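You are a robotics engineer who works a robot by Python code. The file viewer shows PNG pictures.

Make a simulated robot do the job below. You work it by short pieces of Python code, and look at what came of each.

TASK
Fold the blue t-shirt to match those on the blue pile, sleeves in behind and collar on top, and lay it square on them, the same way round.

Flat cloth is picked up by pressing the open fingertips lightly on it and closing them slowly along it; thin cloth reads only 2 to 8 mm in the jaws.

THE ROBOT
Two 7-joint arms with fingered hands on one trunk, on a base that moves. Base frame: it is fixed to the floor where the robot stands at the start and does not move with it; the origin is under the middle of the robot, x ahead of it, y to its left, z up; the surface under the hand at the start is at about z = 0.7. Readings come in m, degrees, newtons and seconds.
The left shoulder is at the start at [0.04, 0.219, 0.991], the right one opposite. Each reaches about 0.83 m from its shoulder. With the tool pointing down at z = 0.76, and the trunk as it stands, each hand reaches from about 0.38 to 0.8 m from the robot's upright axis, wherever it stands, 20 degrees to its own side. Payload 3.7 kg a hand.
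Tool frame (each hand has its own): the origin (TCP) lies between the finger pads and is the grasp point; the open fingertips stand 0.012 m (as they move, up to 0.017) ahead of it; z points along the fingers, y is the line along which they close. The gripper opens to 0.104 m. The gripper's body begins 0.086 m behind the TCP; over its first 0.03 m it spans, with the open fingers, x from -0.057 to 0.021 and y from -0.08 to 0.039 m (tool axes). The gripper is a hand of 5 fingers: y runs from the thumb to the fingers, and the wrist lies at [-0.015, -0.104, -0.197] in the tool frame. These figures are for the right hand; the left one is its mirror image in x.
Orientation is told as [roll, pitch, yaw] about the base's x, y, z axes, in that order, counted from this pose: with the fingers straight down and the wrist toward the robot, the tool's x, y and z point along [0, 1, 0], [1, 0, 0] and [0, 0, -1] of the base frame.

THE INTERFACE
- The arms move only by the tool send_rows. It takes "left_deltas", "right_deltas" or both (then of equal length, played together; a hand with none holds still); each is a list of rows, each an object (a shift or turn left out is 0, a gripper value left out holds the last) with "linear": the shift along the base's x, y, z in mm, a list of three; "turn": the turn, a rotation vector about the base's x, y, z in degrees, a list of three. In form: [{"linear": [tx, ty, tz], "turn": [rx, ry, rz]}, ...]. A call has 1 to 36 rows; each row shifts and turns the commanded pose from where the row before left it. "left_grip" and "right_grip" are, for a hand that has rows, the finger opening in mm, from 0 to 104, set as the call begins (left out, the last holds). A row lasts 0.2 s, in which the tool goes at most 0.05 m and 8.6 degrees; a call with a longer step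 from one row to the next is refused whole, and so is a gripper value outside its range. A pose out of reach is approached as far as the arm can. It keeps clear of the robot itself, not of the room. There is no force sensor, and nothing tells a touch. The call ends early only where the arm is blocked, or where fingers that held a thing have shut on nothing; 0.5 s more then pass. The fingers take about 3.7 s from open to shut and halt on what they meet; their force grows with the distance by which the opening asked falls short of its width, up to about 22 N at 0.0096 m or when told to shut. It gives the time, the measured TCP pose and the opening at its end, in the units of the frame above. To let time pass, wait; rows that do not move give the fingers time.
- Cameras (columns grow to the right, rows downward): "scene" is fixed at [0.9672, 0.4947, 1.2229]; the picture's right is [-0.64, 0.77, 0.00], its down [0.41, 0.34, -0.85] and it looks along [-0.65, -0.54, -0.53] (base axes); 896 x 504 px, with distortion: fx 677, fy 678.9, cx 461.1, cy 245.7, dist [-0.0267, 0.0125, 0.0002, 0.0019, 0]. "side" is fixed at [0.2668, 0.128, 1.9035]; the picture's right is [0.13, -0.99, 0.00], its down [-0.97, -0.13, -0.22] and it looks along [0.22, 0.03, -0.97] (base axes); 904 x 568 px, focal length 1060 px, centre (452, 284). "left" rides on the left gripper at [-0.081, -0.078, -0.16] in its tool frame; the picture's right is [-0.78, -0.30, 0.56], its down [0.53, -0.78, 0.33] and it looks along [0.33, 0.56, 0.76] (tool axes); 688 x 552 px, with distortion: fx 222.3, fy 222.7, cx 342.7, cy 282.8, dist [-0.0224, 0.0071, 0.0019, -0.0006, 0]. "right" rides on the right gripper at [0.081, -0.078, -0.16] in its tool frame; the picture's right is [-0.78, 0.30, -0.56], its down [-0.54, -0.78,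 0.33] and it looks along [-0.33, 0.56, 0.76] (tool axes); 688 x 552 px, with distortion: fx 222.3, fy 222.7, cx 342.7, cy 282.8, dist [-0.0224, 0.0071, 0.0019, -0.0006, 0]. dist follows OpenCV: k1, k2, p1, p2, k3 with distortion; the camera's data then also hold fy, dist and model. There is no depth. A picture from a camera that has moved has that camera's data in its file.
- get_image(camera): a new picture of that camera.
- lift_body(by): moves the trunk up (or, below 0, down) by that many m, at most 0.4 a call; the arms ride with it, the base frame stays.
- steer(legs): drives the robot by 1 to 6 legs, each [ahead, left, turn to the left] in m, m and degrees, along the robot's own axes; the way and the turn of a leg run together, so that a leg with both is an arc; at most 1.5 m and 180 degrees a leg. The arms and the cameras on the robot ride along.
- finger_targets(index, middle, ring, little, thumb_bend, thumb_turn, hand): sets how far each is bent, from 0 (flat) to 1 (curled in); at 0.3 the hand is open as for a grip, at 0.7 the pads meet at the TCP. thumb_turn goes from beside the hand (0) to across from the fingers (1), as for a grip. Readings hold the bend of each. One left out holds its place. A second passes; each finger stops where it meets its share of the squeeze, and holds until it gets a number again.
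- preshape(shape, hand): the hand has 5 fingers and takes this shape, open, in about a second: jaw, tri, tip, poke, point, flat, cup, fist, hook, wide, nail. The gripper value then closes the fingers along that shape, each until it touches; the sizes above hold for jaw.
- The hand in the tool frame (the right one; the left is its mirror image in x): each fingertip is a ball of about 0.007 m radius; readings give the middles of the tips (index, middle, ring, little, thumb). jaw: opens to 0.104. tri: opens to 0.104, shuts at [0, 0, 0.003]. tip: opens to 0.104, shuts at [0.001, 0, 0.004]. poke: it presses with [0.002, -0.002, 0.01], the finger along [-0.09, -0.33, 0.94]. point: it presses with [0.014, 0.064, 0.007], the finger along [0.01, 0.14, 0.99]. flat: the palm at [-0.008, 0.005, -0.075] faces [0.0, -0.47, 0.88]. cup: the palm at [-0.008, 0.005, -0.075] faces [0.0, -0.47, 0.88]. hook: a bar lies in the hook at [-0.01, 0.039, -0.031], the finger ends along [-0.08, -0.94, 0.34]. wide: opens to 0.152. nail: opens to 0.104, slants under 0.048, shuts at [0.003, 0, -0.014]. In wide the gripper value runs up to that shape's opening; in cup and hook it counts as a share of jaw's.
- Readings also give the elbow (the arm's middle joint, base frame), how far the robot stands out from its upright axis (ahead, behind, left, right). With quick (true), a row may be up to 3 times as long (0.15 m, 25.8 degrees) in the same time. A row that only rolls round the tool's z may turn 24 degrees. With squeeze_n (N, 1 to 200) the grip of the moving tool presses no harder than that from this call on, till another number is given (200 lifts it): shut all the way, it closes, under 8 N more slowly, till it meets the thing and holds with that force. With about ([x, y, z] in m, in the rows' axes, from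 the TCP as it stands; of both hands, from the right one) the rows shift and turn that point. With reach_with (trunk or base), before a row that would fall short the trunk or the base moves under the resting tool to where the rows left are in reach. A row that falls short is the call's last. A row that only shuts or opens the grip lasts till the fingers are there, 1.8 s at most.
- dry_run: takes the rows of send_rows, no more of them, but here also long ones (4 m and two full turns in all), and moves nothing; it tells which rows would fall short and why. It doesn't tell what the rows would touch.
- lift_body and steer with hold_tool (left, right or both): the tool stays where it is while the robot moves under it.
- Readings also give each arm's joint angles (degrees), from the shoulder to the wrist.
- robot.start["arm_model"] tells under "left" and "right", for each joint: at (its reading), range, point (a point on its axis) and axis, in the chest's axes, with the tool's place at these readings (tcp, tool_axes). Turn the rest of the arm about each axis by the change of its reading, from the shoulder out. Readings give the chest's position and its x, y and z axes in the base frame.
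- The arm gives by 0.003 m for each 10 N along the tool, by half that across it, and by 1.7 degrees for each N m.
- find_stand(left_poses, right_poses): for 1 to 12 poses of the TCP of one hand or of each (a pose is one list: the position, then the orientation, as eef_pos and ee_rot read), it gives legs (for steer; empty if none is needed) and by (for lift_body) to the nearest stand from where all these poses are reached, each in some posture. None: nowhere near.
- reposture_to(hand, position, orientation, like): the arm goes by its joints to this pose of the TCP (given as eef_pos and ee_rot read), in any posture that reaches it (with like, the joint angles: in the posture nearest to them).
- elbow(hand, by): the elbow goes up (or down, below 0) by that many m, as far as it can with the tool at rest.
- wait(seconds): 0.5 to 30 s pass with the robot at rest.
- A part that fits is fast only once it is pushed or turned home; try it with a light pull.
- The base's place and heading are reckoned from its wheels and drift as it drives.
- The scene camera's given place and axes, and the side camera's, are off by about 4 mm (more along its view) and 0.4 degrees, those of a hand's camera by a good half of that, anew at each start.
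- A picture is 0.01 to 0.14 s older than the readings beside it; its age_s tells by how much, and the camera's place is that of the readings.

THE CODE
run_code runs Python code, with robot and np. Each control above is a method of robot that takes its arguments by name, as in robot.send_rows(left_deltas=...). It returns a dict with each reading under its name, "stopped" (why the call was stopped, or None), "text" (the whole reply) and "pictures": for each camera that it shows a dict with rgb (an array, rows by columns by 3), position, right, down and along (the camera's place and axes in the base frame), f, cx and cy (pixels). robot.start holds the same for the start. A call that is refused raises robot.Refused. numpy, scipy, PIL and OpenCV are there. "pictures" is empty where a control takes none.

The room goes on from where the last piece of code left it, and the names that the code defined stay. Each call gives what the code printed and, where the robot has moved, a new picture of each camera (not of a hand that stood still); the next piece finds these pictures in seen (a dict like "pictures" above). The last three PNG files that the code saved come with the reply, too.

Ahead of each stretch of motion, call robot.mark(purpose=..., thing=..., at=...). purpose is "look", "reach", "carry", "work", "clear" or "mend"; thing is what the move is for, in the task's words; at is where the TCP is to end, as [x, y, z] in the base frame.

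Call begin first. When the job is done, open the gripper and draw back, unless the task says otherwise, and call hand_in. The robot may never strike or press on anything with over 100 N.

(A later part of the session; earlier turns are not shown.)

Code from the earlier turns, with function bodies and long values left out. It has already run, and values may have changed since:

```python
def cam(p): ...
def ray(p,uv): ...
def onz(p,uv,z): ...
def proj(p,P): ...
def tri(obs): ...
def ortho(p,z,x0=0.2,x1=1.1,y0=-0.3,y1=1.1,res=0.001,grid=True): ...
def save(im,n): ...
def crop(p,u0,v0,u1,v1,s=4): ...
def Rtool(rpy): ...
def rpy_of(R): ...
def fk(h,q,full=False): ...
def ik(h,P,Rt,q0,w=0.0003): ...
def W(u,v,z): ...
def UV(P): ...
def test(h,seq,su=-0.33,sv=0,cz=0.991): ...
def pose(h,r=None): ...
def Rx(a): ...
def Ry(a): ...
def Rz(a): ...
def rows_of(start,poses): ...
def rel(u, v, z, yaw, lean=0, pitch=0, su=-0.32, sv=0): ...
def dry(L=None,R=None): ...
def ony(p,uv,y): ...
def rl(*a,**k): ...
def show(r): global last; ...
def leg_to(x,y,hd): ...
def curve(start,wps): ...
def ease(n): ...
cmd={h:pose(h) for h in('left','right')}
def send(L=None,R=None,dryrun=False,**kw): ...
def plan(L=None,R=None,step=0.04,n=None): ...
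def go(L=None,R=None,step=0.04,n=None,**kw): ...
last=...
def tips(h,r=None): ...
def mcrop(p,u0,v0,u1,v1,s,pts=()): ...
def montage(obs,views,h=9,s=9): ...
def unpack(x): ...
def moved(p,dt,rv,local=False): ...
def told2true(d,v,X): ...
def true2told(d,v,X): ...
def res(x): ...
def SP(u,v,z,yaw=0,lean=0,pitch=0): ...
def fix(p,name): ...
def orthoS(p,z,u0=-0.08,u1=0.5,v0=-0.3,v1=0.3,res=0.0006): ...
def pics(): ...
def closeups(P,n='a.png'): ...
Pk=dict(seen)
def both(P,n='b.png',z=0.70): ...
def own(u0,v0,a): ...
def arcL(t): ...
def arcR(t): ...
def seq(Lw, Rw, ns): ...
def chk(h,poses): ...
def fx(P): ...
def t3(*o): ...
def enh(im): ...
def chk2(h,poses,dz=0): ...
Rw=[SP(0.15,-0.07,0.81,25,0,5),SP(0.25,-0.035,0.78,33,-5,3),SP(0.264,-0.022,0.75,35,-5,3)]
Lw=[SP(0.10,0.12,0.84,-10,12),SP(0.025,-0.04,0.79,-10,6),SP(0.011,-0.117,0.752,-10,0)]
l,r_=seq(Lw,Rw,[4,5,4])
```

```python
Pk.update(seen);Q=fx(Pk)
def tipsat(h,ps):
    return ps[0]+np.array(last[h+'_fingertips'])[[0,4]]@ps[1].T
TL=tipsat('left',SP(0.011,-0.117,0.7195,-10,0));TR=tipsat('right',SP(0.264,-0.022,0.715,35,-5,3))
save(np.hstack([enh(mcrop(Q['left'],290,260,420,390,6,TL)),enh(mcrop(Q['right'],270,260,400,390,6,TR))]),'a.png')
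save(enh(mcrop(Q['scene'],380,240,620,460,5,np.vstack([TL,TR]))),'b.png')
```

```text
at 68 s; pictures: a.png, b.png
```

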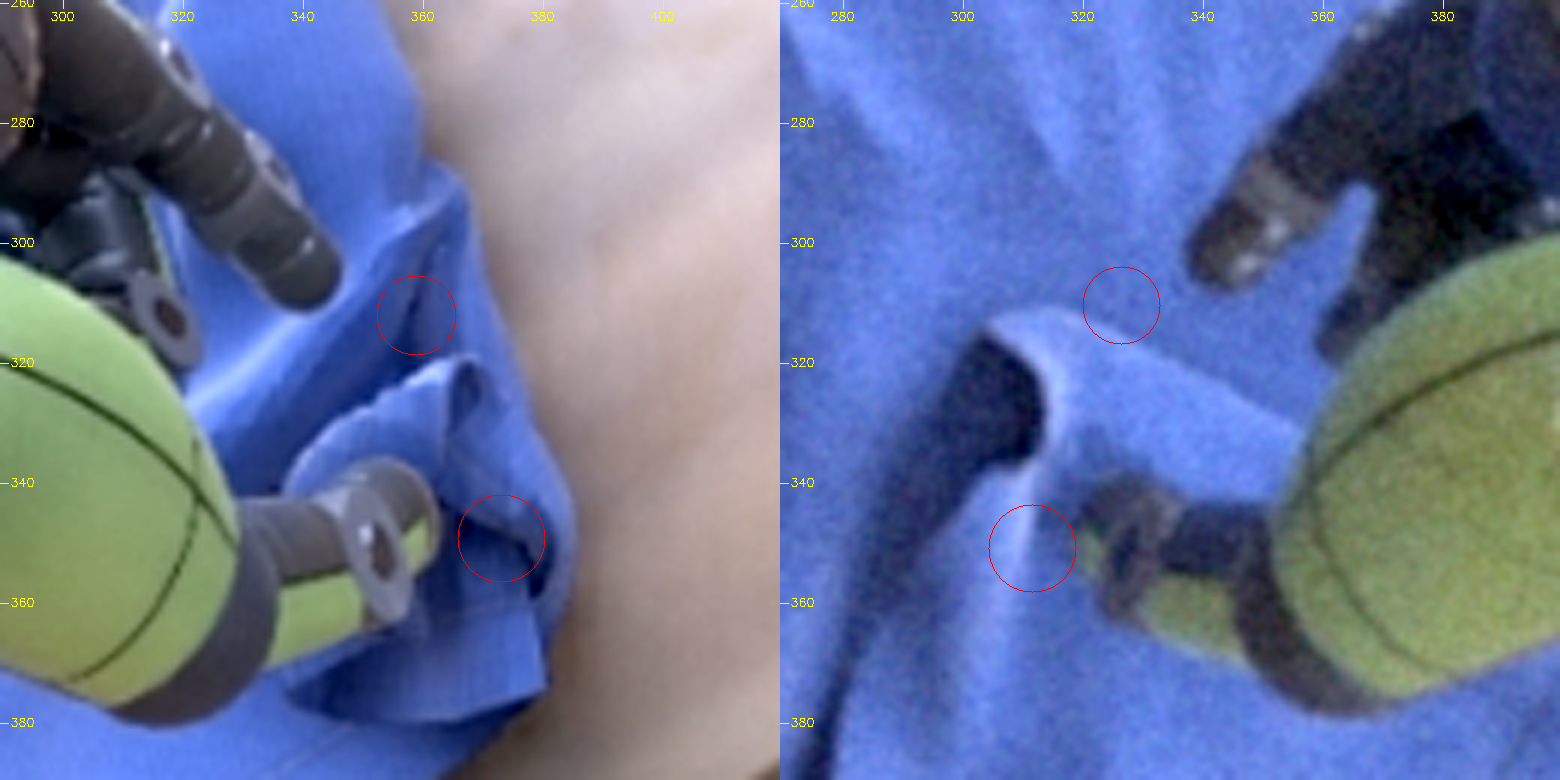

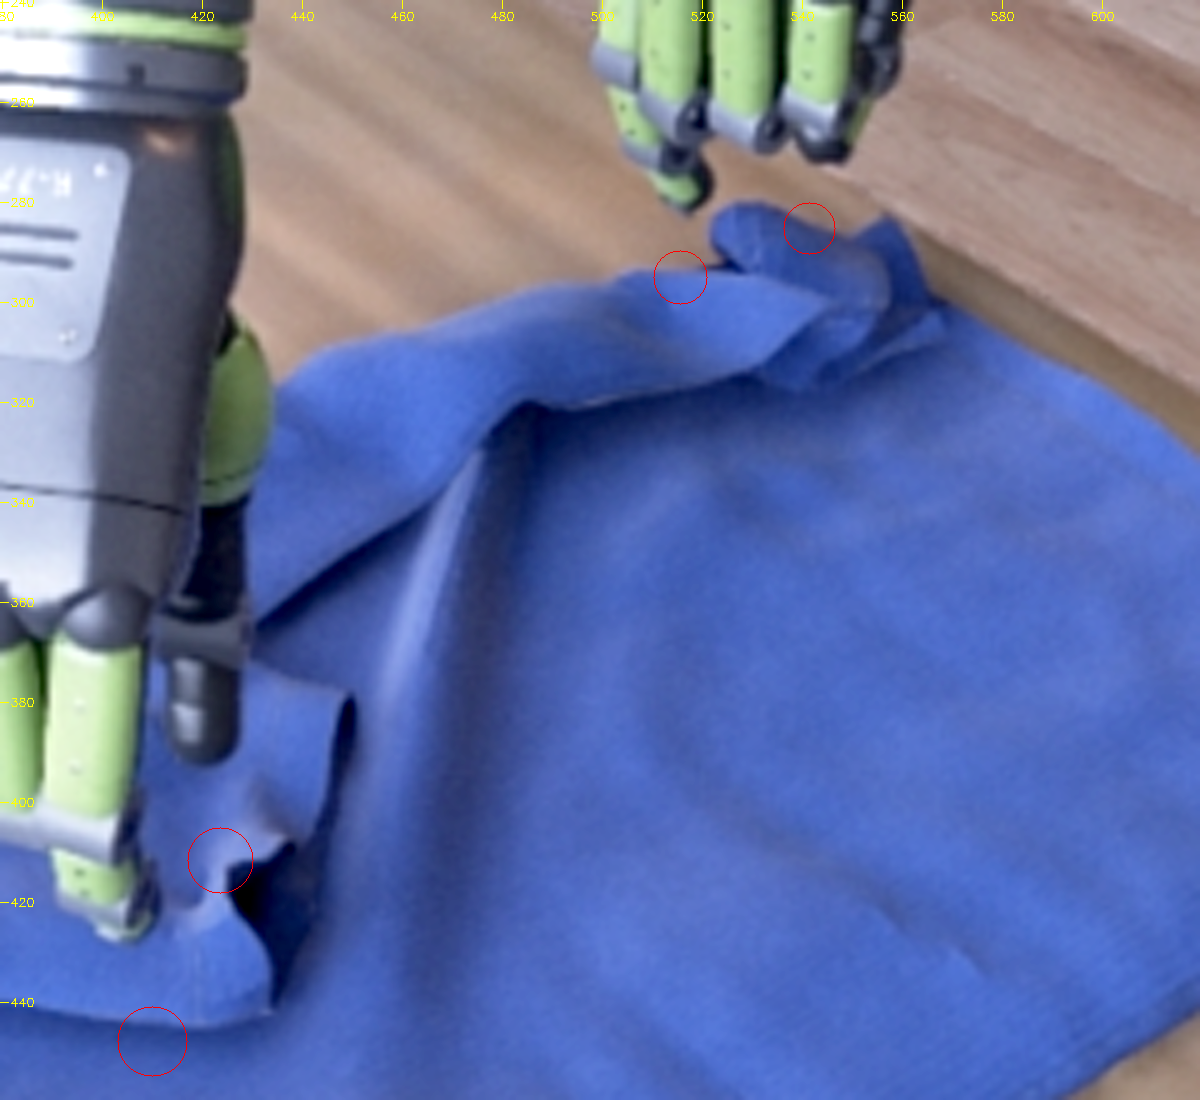

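```python
r=go([SP(0.009,-0.115,0.720,-10,0)],[SP(0.265,-0.021,0.7145,35,-5,3)],n=4)
r=send([cmd['left'],SP(0.008,-0.116,0.726,-12,0),SP(0.005,-0.119,0.734,-15,0)],[cmd['right'],SP(0.266,-0.021,0.720,35,-5,3),SP(0.268,-0.021,0.727,35,-5,3)],left_grip=0,right_grip=0,squeeze_n=8)
```

```text
stopped None
time 69.2
left_eef_pos [0.3601, 0.1134, 0.7209]
left_ee_rot [0.0, -0.1, -20.1]
left_width 0.0278
right_eef_pos [0.6266, 0.1608, 0.7159]
right_ee_rot [5.0, 3.0, 24.9]
right_width 0.0309
robot x, y, heading [0.0709, 0.27, -9.3]
chest position [0.0698, 0.2715, 0.9909]
left uvz [ 0.0095 -0.1151] 0.7209 err [ 0.5 -0.2  0.9] tips [0.0003, 0.0202, 0.0039] [0.0002, -0.0207, 0.0031] [0.6, 0.93, 0.95, 0.96, 0.59, 1.0]
right uvz [ 0.2635 -0.0217] 0.7159 err [-1.6 -0.5  1.4] tips [-0.0001, 0.0224, 0.0046] [0.0001, -0.0233, 0.0025] [0.58, 0.93, 0.95, 0.96, 0.59, 1.0]
["left joints allow a turn about the tool's z of: [150.0, -70.0]", "right joints allow a turn about the tool's z of: [110.0, -10.0]"]
stopped None
time 72.0
left_eef_pos [0.3552, 0.1103, 0.735]
left_ee_rot [0.1, 0.0, -24.9]
left_width 0.0
right_eef_pos [0.6303, 0.1602, 0.7281]
right_ee_rot [5.0, 3.0, 24.8]
right_width 0.0
robot x, y, heading [0.0709, 0.27, -9.3]
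chest position [0.0698, 0.2715, 0.9908]
left uvz [ 0.0052 -0.119 ] 0.735 err [ 0.2 -0.1  1. ] tips [-0.0021, 0.0025, 0.0045] [0.0075, -0.0084, 0.0027] [0.69, 1.0, 1.0, 1.0, 0.7, 1.0]
right uvz [ 0.2673 -0.0217] 0.7281 err [-0.8 -0.5  1.1] tips [0.0015, 0.0056, 0.0048] [0.0, -0.0077, 0.0031] [0.66, 1.0, 1.0, 1.0, 0.7, 1.0]
["left joints allow a turn about the tool's z of: [150.0, -70.0]", "right joints allow a turn about the tool's z of: [110.0, -10.0]"]
at 72 s; pictures: scene, right, left, side
```

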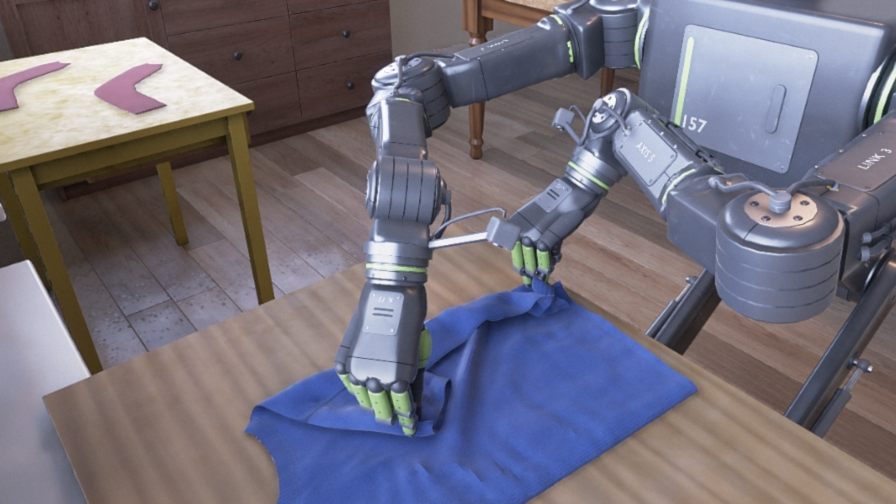

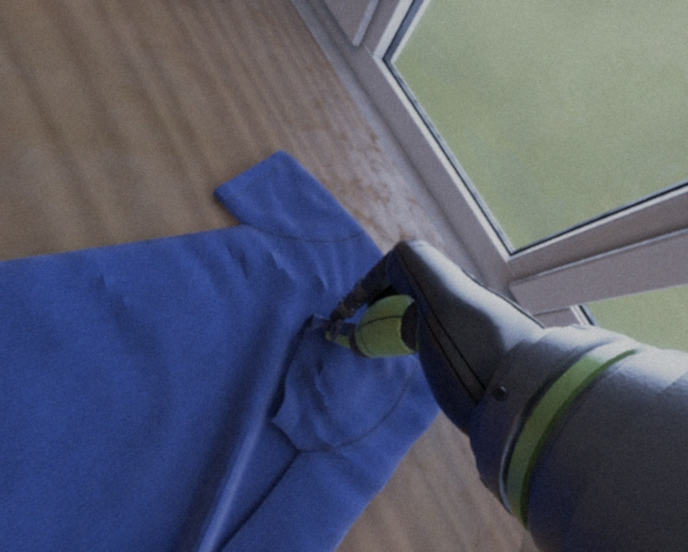

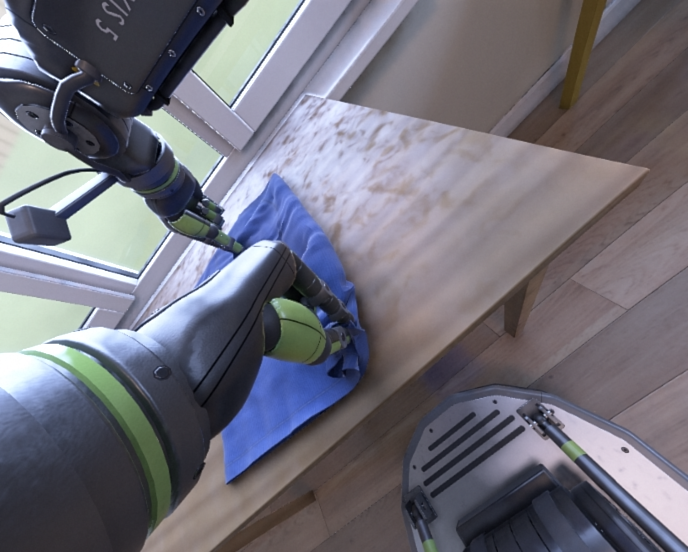

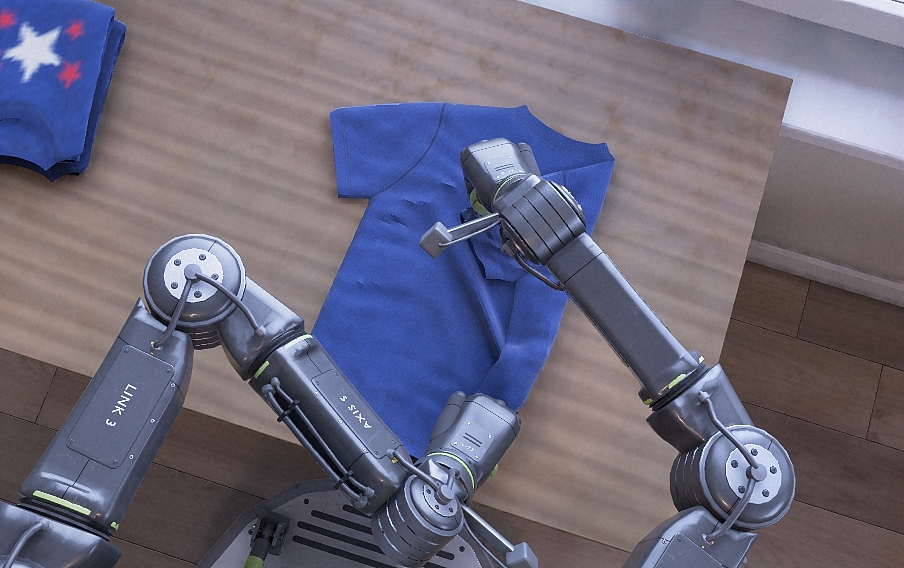

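```python
Pk.update(seen);Q=fx(Pk)
save(np.hstack([enh(mcrop(Q['left'],290,260,420,390,6)),enh(mcrop(Q['right'],270,260,400,390,6))]),'a.png')
save(enh(mcrop(Q['scene'],380,240,620,460,5)),'b.png')
```

```text
at 72 s; pictures: a.png, b.png
```

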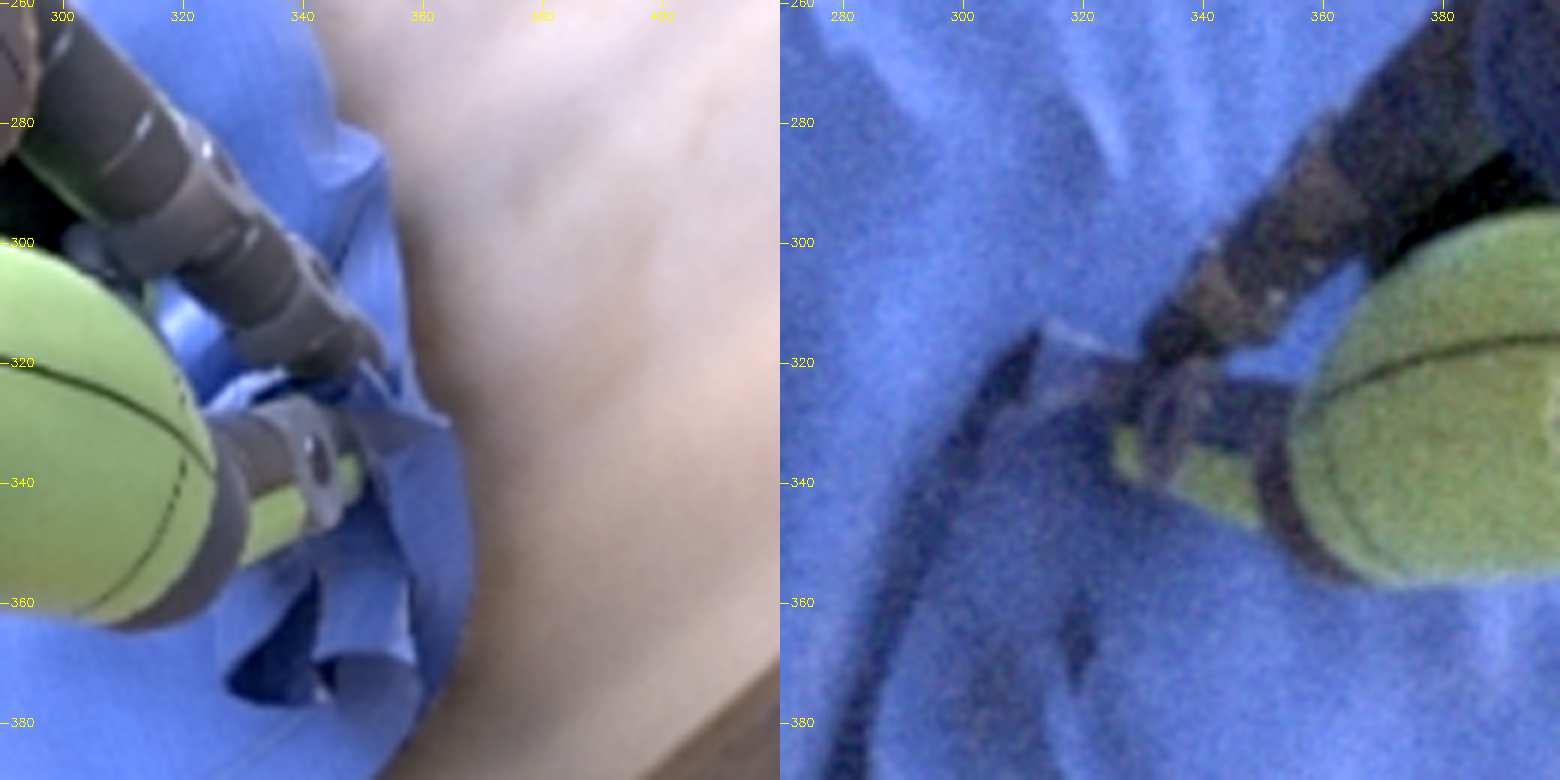

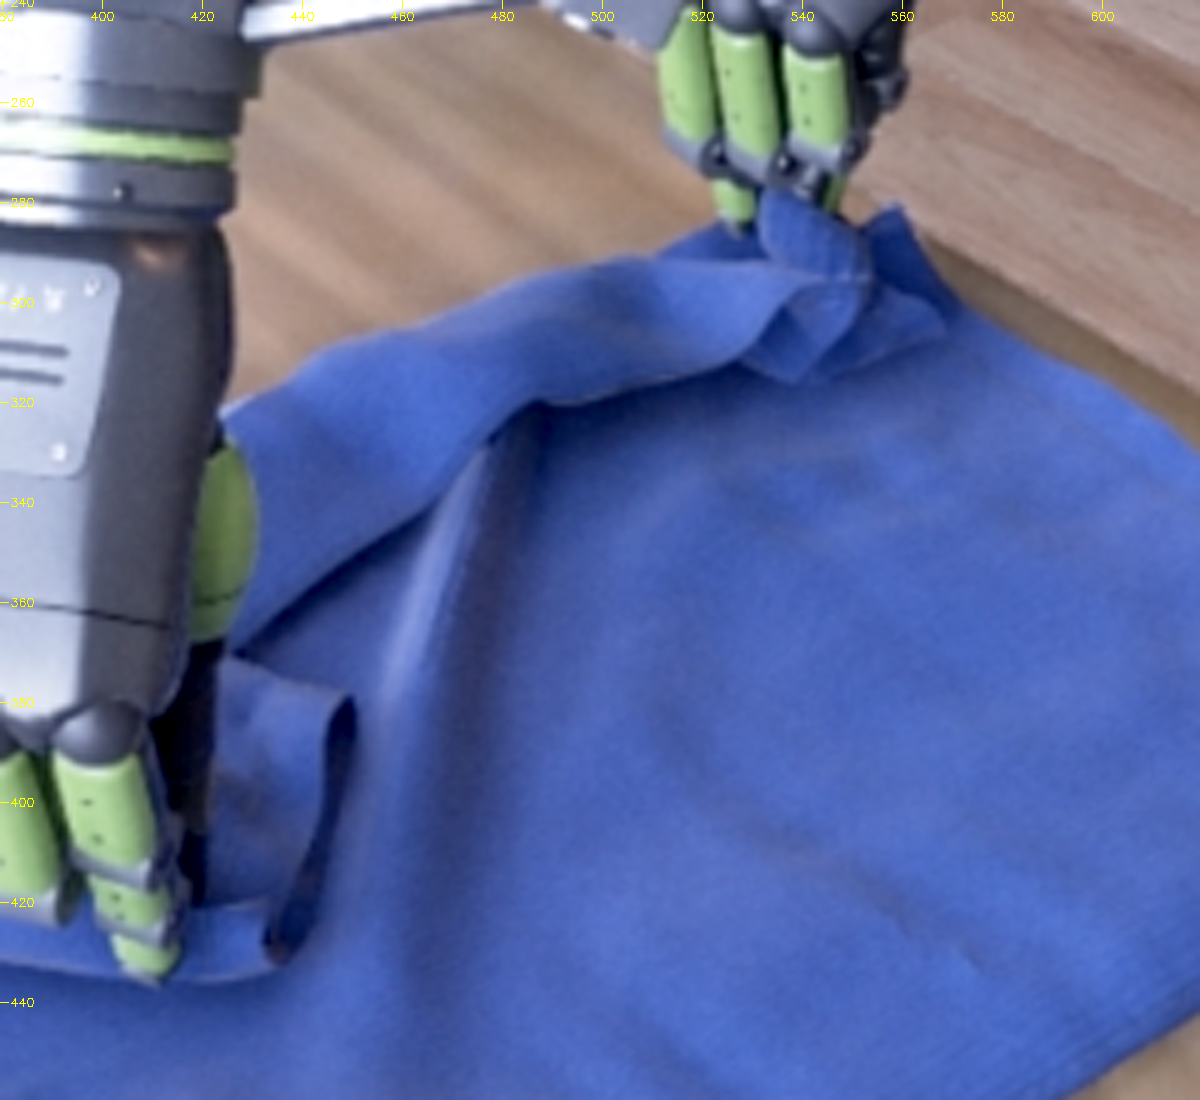

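```python
Lw=[SP(0.0,-0.145,0.745,-35,0),SP(-0.012,-0.175,0.742,-65,0)]
Rw=[SP(0.278,-0.018,0.727,33,-5,3),SP(0.290,-0.014,0.727,30,-5,3)]
l,r_=seq(Lw,Rw,[5,5])
if send(l,r_,dryrun=True): r=send(l,r_)
```

```text
dry ok
stopped None
time 74.9
left_eef_pos [0.3285, 0.058, 0.7426]
left_ee_rot [-0.2, -0.3, -75.2]
left_width 0.0
right_eef_pos [0.653, 0.1632, 0.7281]
right_ee_rot [5.4, 2.8, 20.1]
right_width 0.0
robot x, y, heading [0.0709, 0.27, -9.3]
chest position [0.07, 0.2716, 0.991]
left uvz [-0.0119 -0.1752] 0.7426 err [ 0.1 -0.2  0.6] tips [-0.0021, 0.0025, 0.0045] [0.0069, -0.0079, 0.0036] [0.69, 1.0, 1.0, 1.0, 0.7, 1.0]
right uvz [ 0.2891 -0.0147] 0.7281 err [-1.  -0.6  1.1] tips [0.0015, 0.0056, 0.0048] [0.0, -0.0077, 0.0031] [0.66, 1.0, 1.0, 1.0, 0.7, 1.0]
["left joints allow a turn about the tool's z of: [90.0, -80.0]", "right joints allow a turn about the tool's z of: [90.0, -10.0]"]
at 75 s; pictures: scene, right, left, side
```

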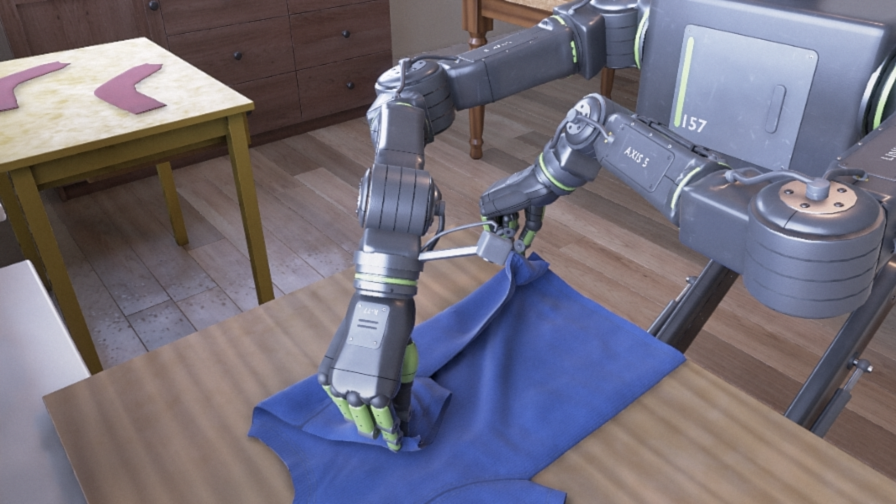

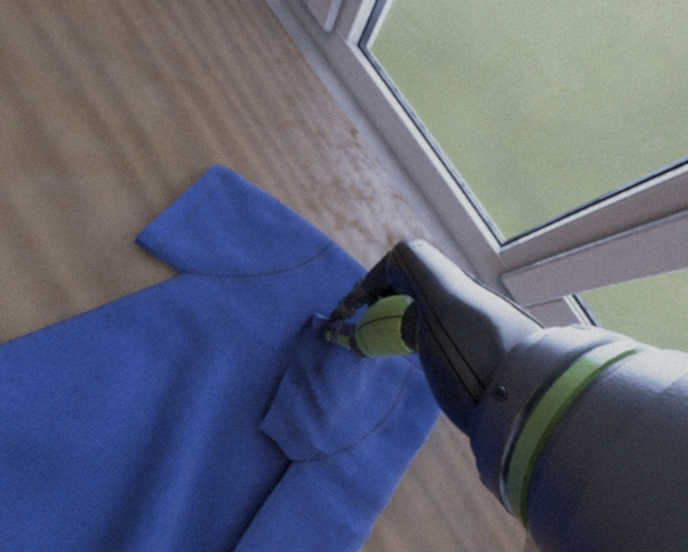

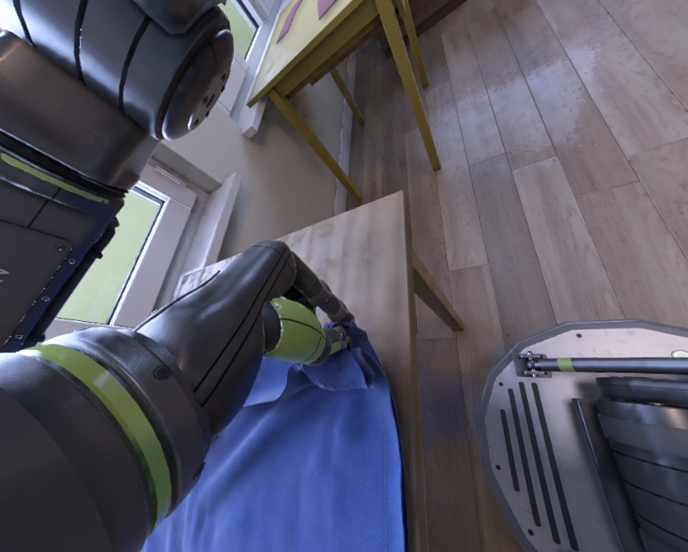

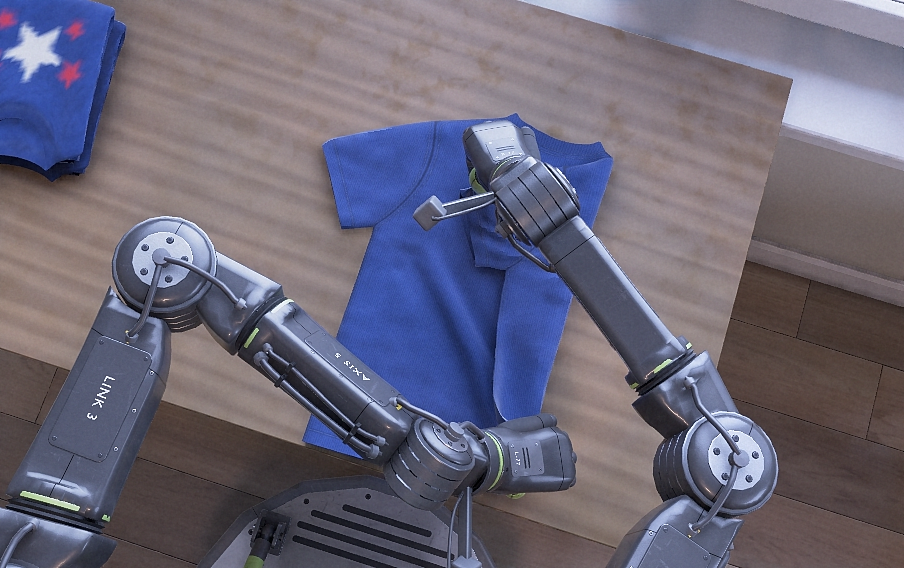

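```python
Pk.update(seen);Q=fx(Pk);both(Pk)
save(enh(mcrop(Q['left'],250,230,470,450,4)),'a.png')
save(enh(mcrop(Q['scene'],380,230,620,450,4)),'c.png')
```

```text
at 75 s; pictures: b.png, a.png, c.png
```

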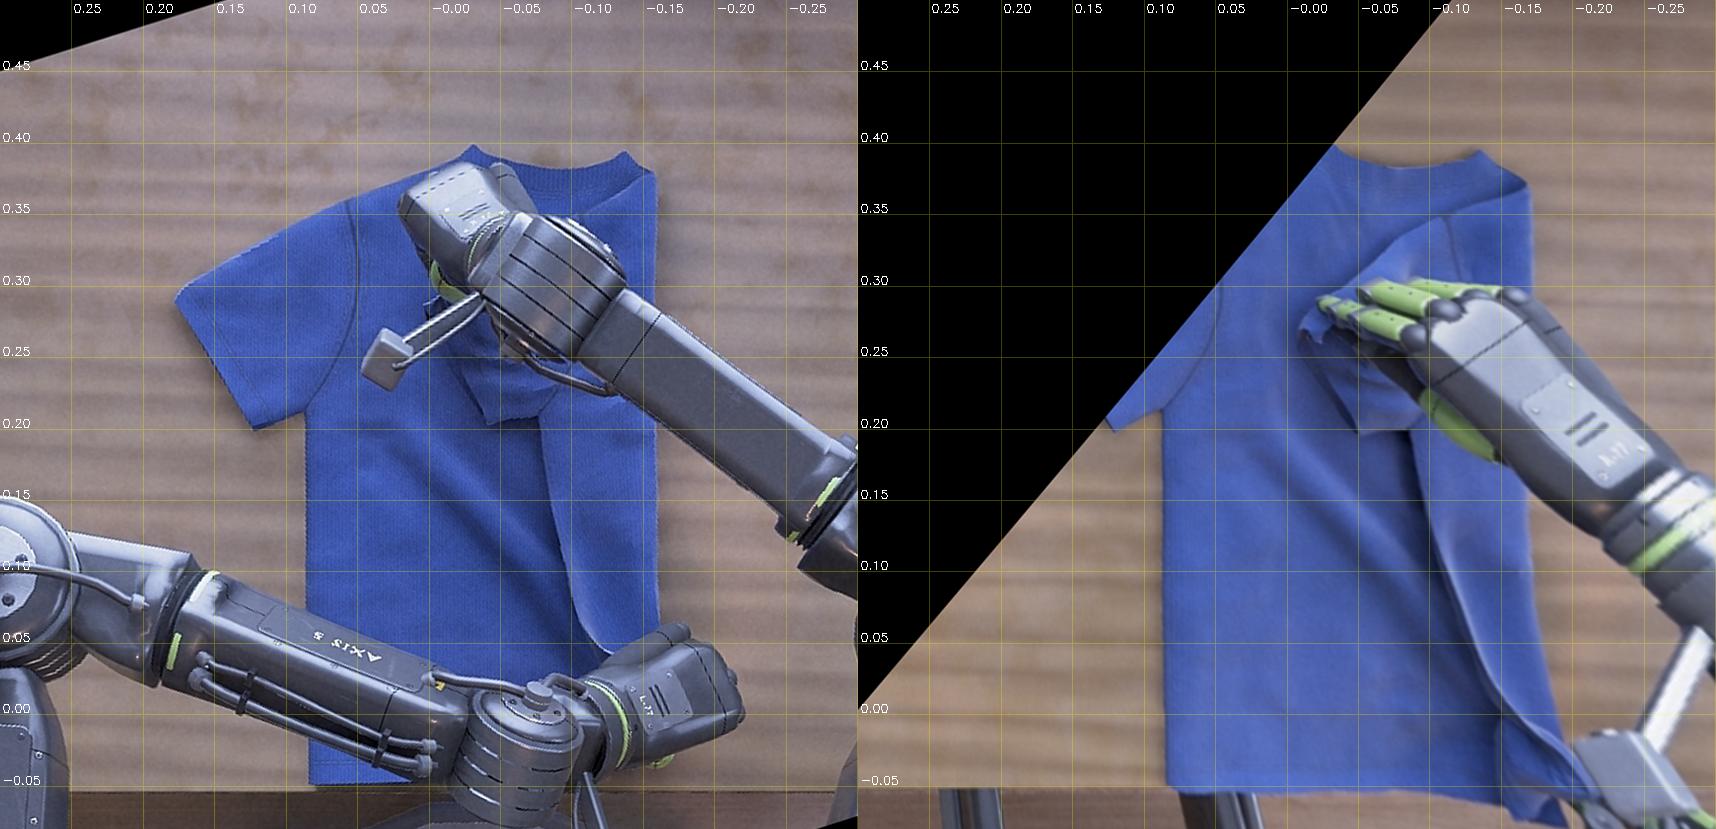

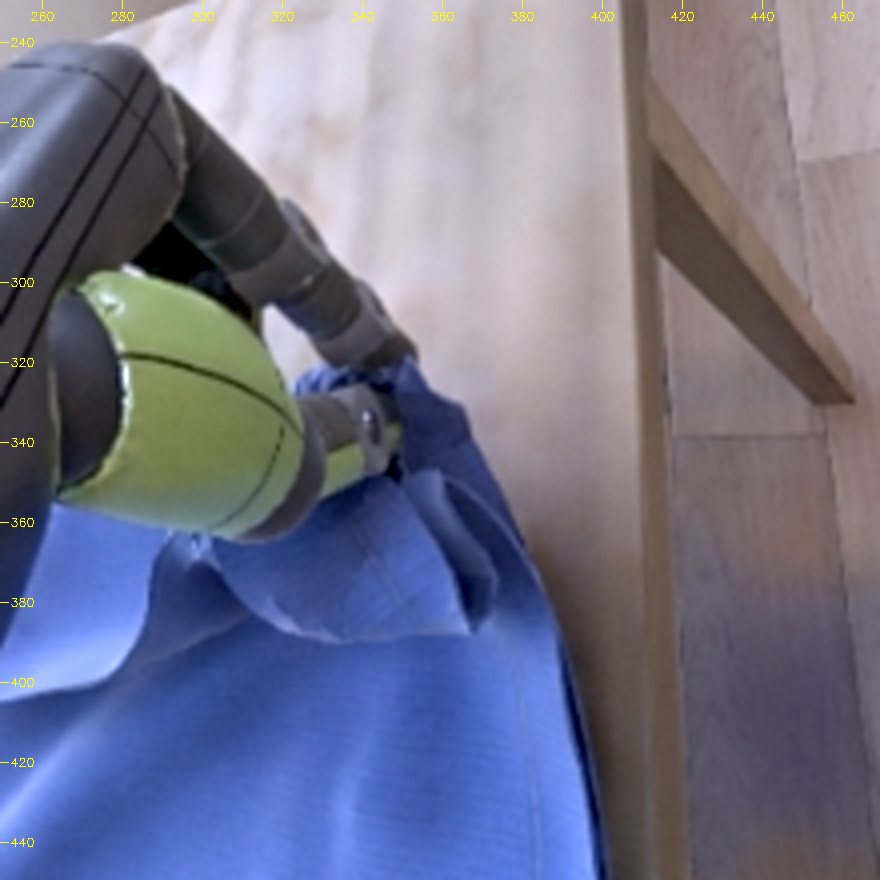

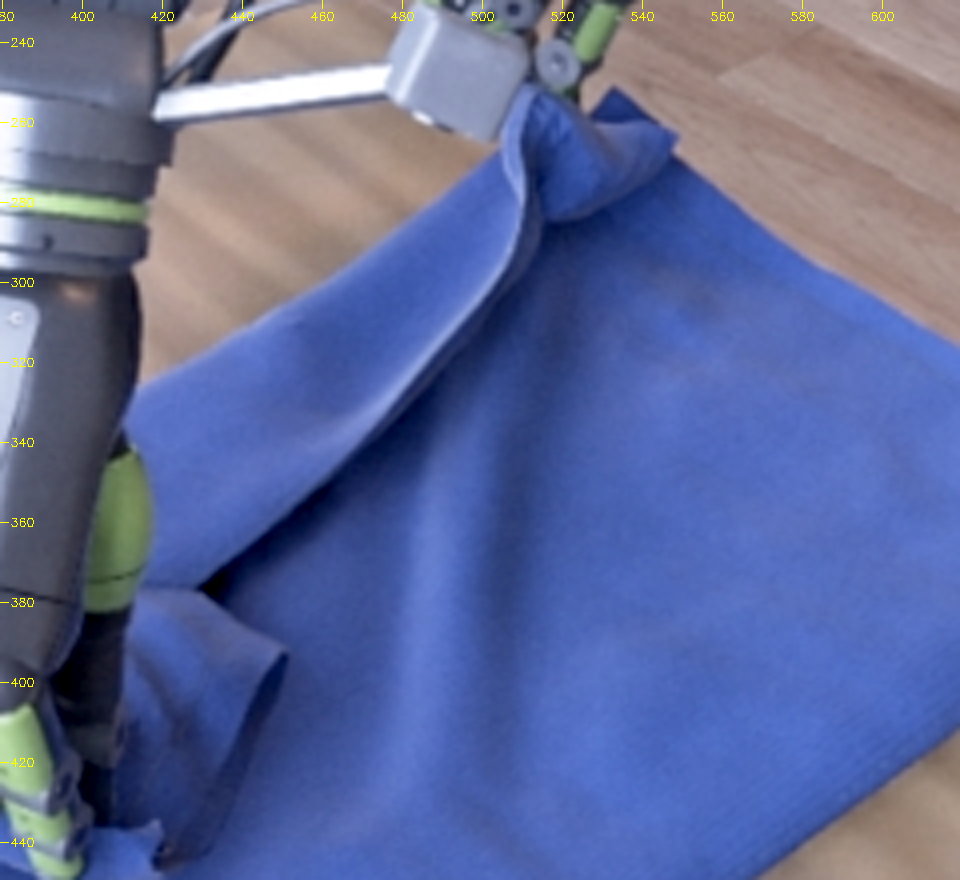

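```python
Lw=[SP(-0.011,-0.170,0.732,-45,0),SP(-0.010,-0.163,0.720,-25,0)]
Rw=[SP(0.291,-0.022,0.722,31,-5,3),SP(0.292,-0.030,0.718,32,-5,3)]
l,r_=seq(Lw,Rw,[3,3])
if send(l,r_,dryrun=True):
    r=send(l,r_)
    robot.mark(purpose='clear',thing='hem corner and sleeve of the blue t-shirt',at=[float(x) for x in W(0.0,-0.15,0.77)])
    r=send([cmd['left'],SP(-0.010,-0.163,0.740,-25,0),SP(-0.008,-0.165,0.765,-25,0)],[cmd['right'],SP(0.292,-0.030,0.745,32,-5,3),SP(0.285,-0.04,0.775,30,-5,3)],left_grip=24,right_grip=30)
```

```text
dry ok
stopped None
time 77.2
left_eef_pos [0.3325, 0.0688, 0.7213]
left_ee_rot [0.1, -0.3, -35.1]
left_width 0.0
right_eef_pos [0.6523, 0.1467, 0.7191]
right_ee_rot [5.1, 2.7, 21.9]
right_width 0.0
robot x, y, heading [0.0709, 0.27, -9.3]
chest position [0.0697, 0.2713, 0.9909]
left uvz [-0.0099 -0.1639] 0.7213 err [-0.  -0.9  1.3] tips [-0.0021, 0.0025, 0.0045] [0.0069, -0.0079, 0.0036] [0.69, 1.0, 1.0, 1.0, 0.7, 1.0]
right uvz [ 0.2913 -0.0311] 0.7191 err [-0.9 -1.   1.1] tips [0.0015, 0.0056, 0.0048] [0.0, -0.0077, 0.0031] [0.66, 1.0, 1.0, 1.0, 0.7, 1.0]
["left joints allow a turn about the tool's z of: [140.0, -50.0]", "right joints allow a turn about the tool's z of: [100.0, -10.0]"]
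stopped None
time 79.0
left_eef_pos [0.3346, 0.0665, 0.7657]
left_ee_rot [0.2, -0.1, -35.2]
left_width 0.0273
right_eef_pos [0.6434, 0.1383, 0.7756]
right_ee_rot [5.2, 2.8, 20.1]
right_width 0.0304
robot x, y, heading [0.0709, 0.27, -9.3]
chest position [0.0701, 0.2714, 0.9902]
left uvz [-0.0074 -0.1658] 0.7657 err [ 0.5 -0.9  0.7] tips [0.0003, 0.019, 0.004] [-0.0005, -0.0197, 0.0032] [0.6, 0.93, 0.95, 0.96, 0.6, 1.0]
right uvz [ 0.284  -0.0409] 0.7756 err [-1.1 -0.7  0.6] tips [0.0009, 0.0217, 0.0046] [-0.0002, -0.0229, 0.0036] [0.58, 0.93, 0.95, 0.97, 0.58, 1.0]
["left joints allow a turn about the tool's z of: [140.0, -50.0]", "right joints allow a turn about the tool's z of: [100.0, -10.0]"]
at 79 s; pictures: scene, right, left, side
```

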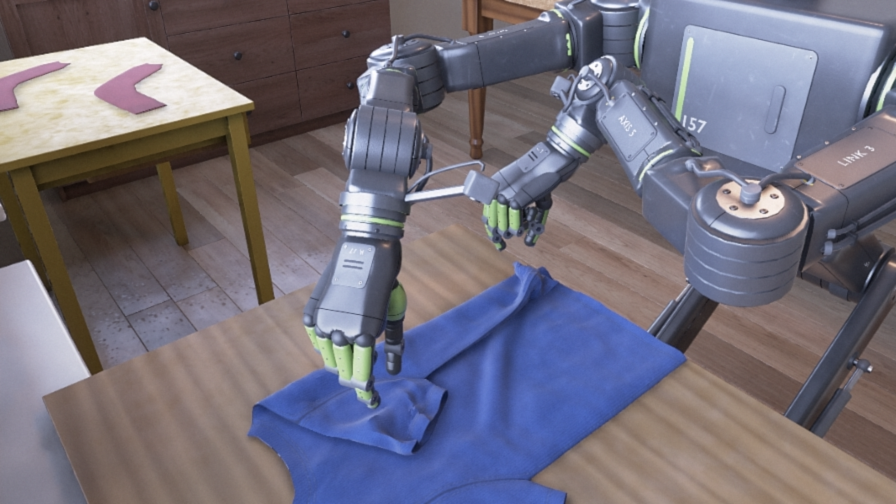

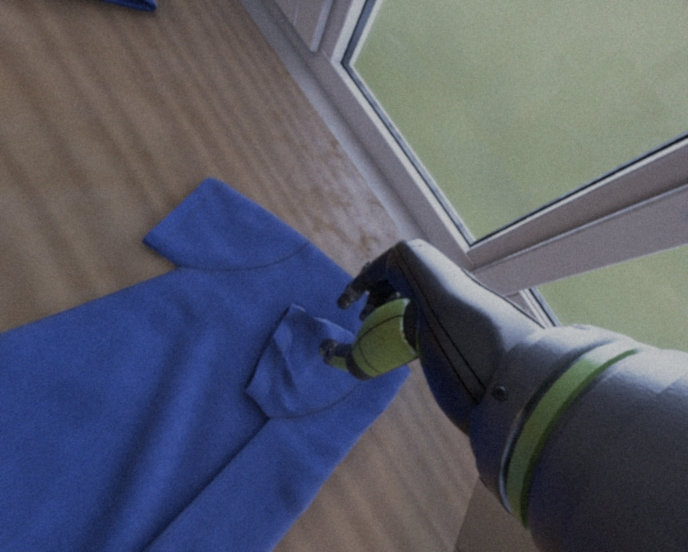

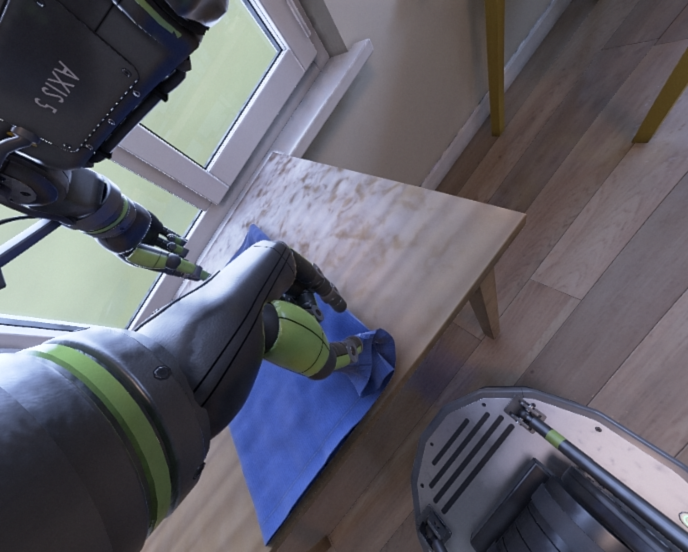

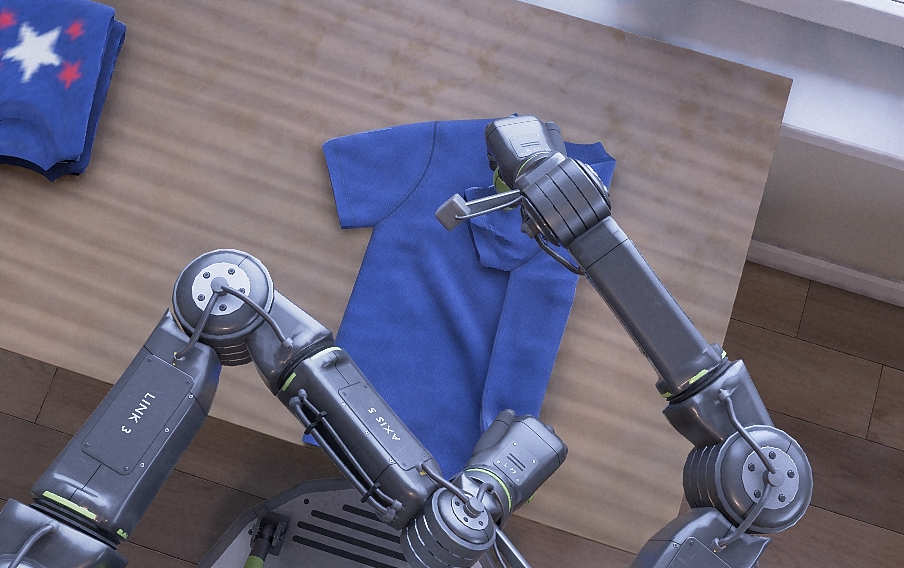

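```python
Pk.update(seen);Q=fx(Pk);both(Pk)
save(enh(mcrop(Q['left'],270,240,450,420,5)),'a.png')
save(enh(mcrop(Q['scene'],380,220,620,450,4)),'c.png')
```

```text
at 79 s; pictures: b.png, a.png, c.png
```

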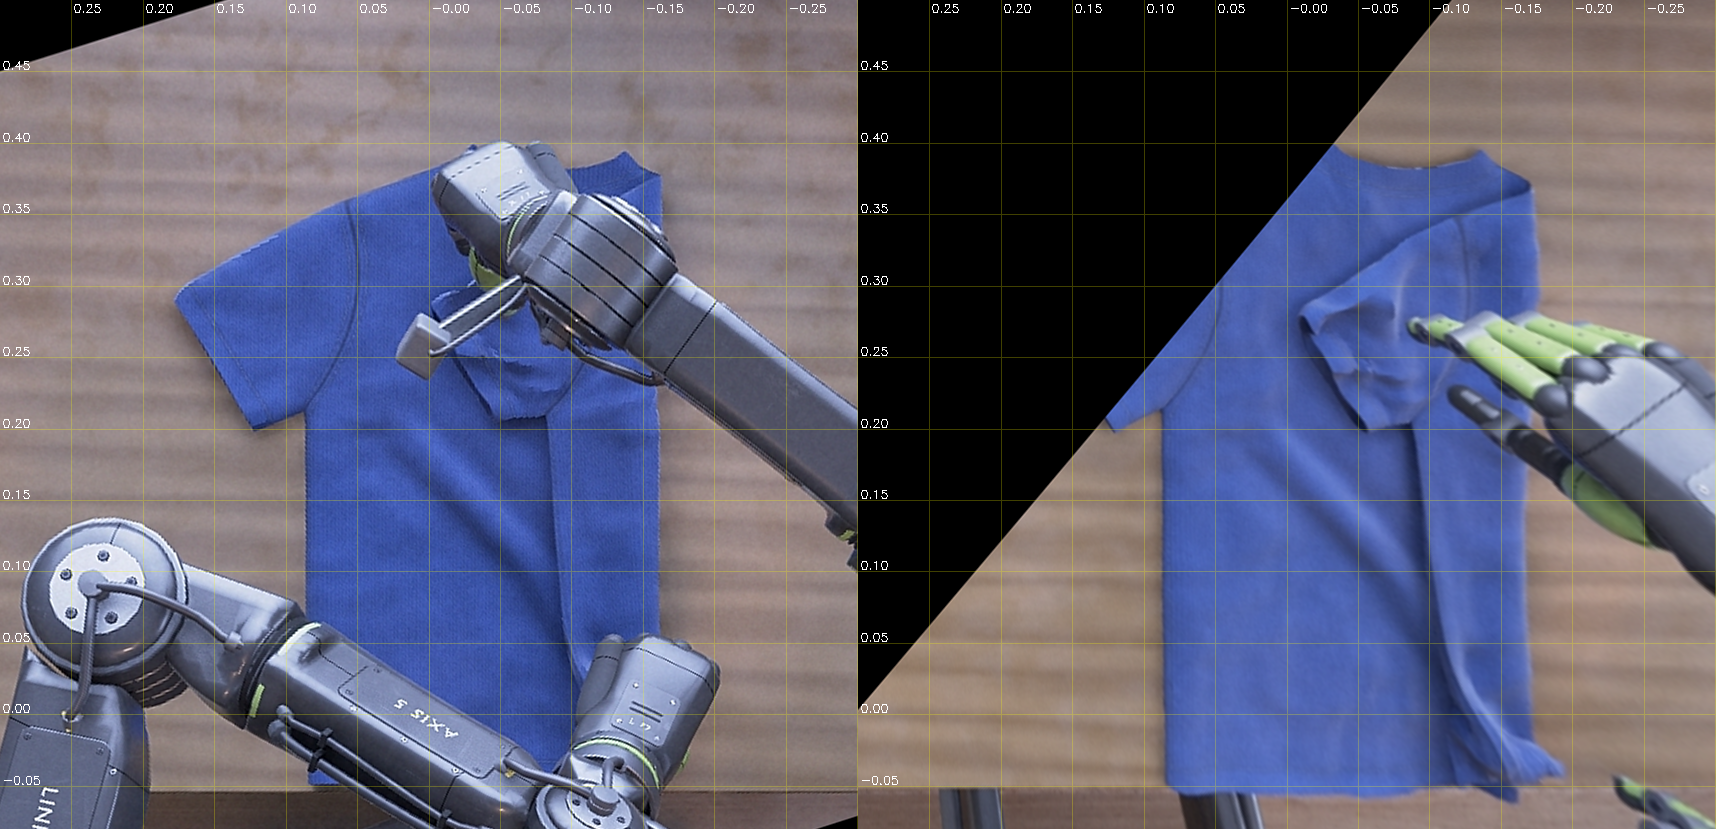

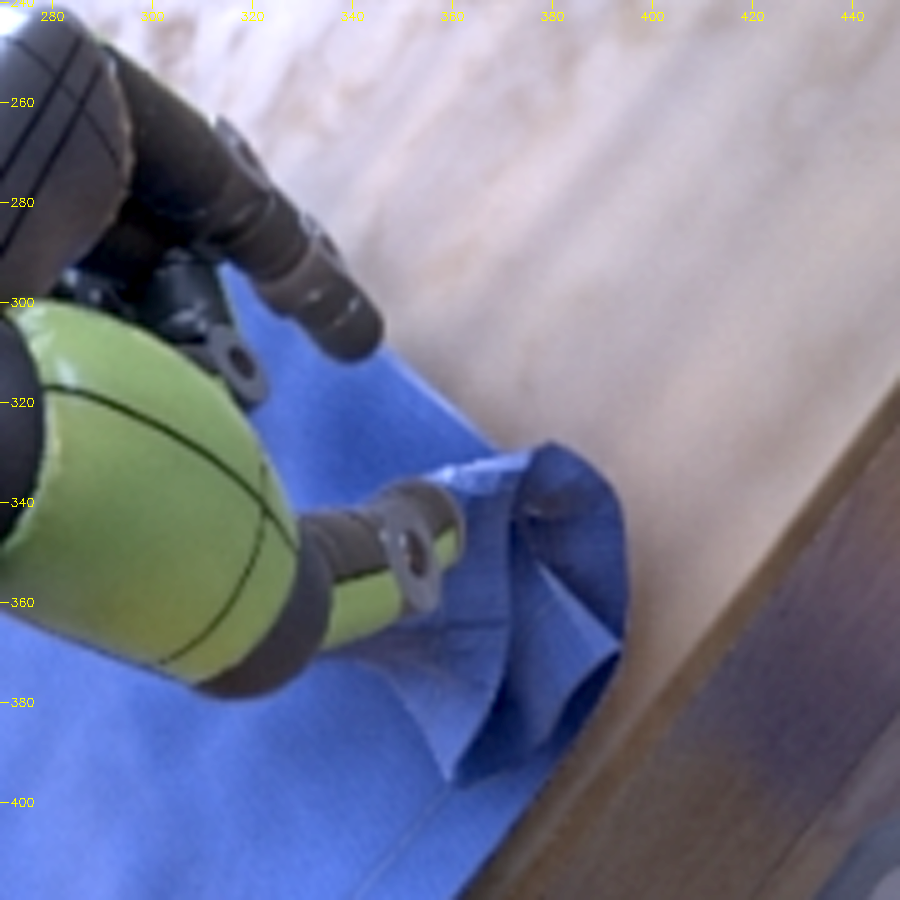

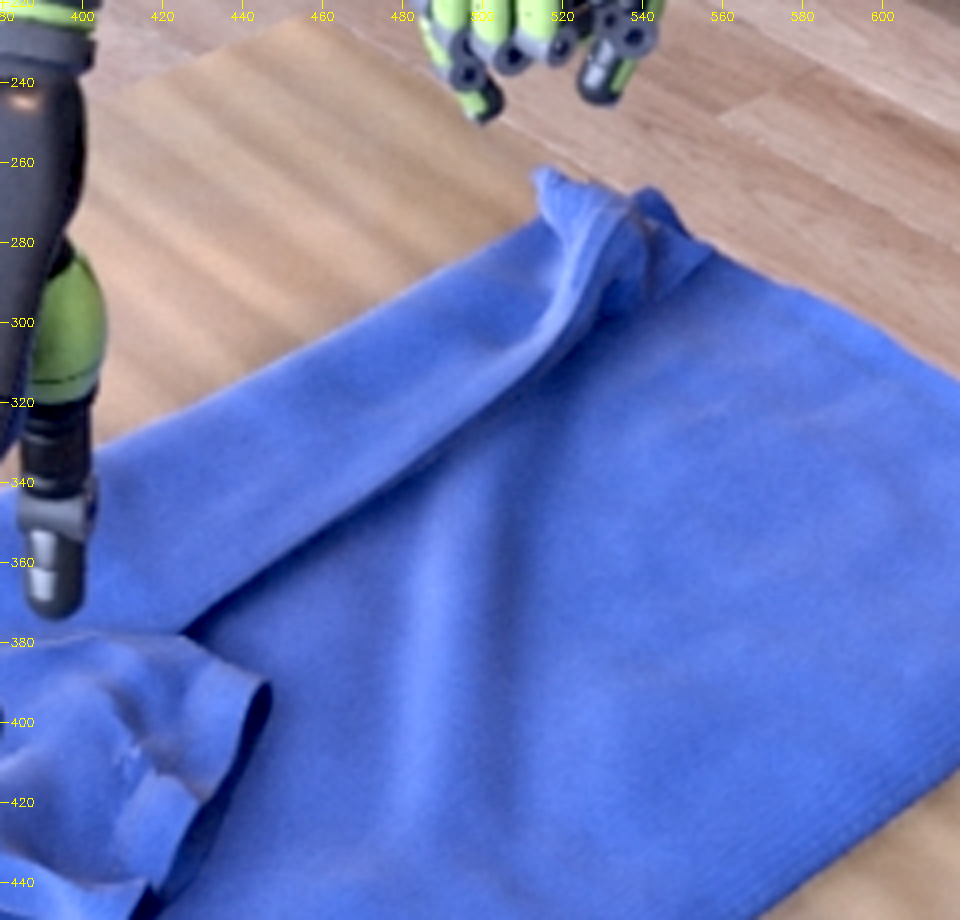

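```python
t3(('left',(378,328.5)),('scene',(514,261.5)))
t3(('left',(360,397)),('scene',(558,281)))
t3(('left',(393,369)),('scene',(541,266)))
save(enh(orthoS(Q['left'],0.715,-0.08,0.06,-0.21,-0.07,0.0002)),'a.png')
```

```text
[-0.0144 -0.1721  0.7222] [0.0011, 0.0011]
[-0.0369 -0.109   0.7132] [0.0001, 0.0001]
[-0.0462 -0.1509  0.7119] [0.0011, 0.0011]
at 79 s; pictures: a.png
```

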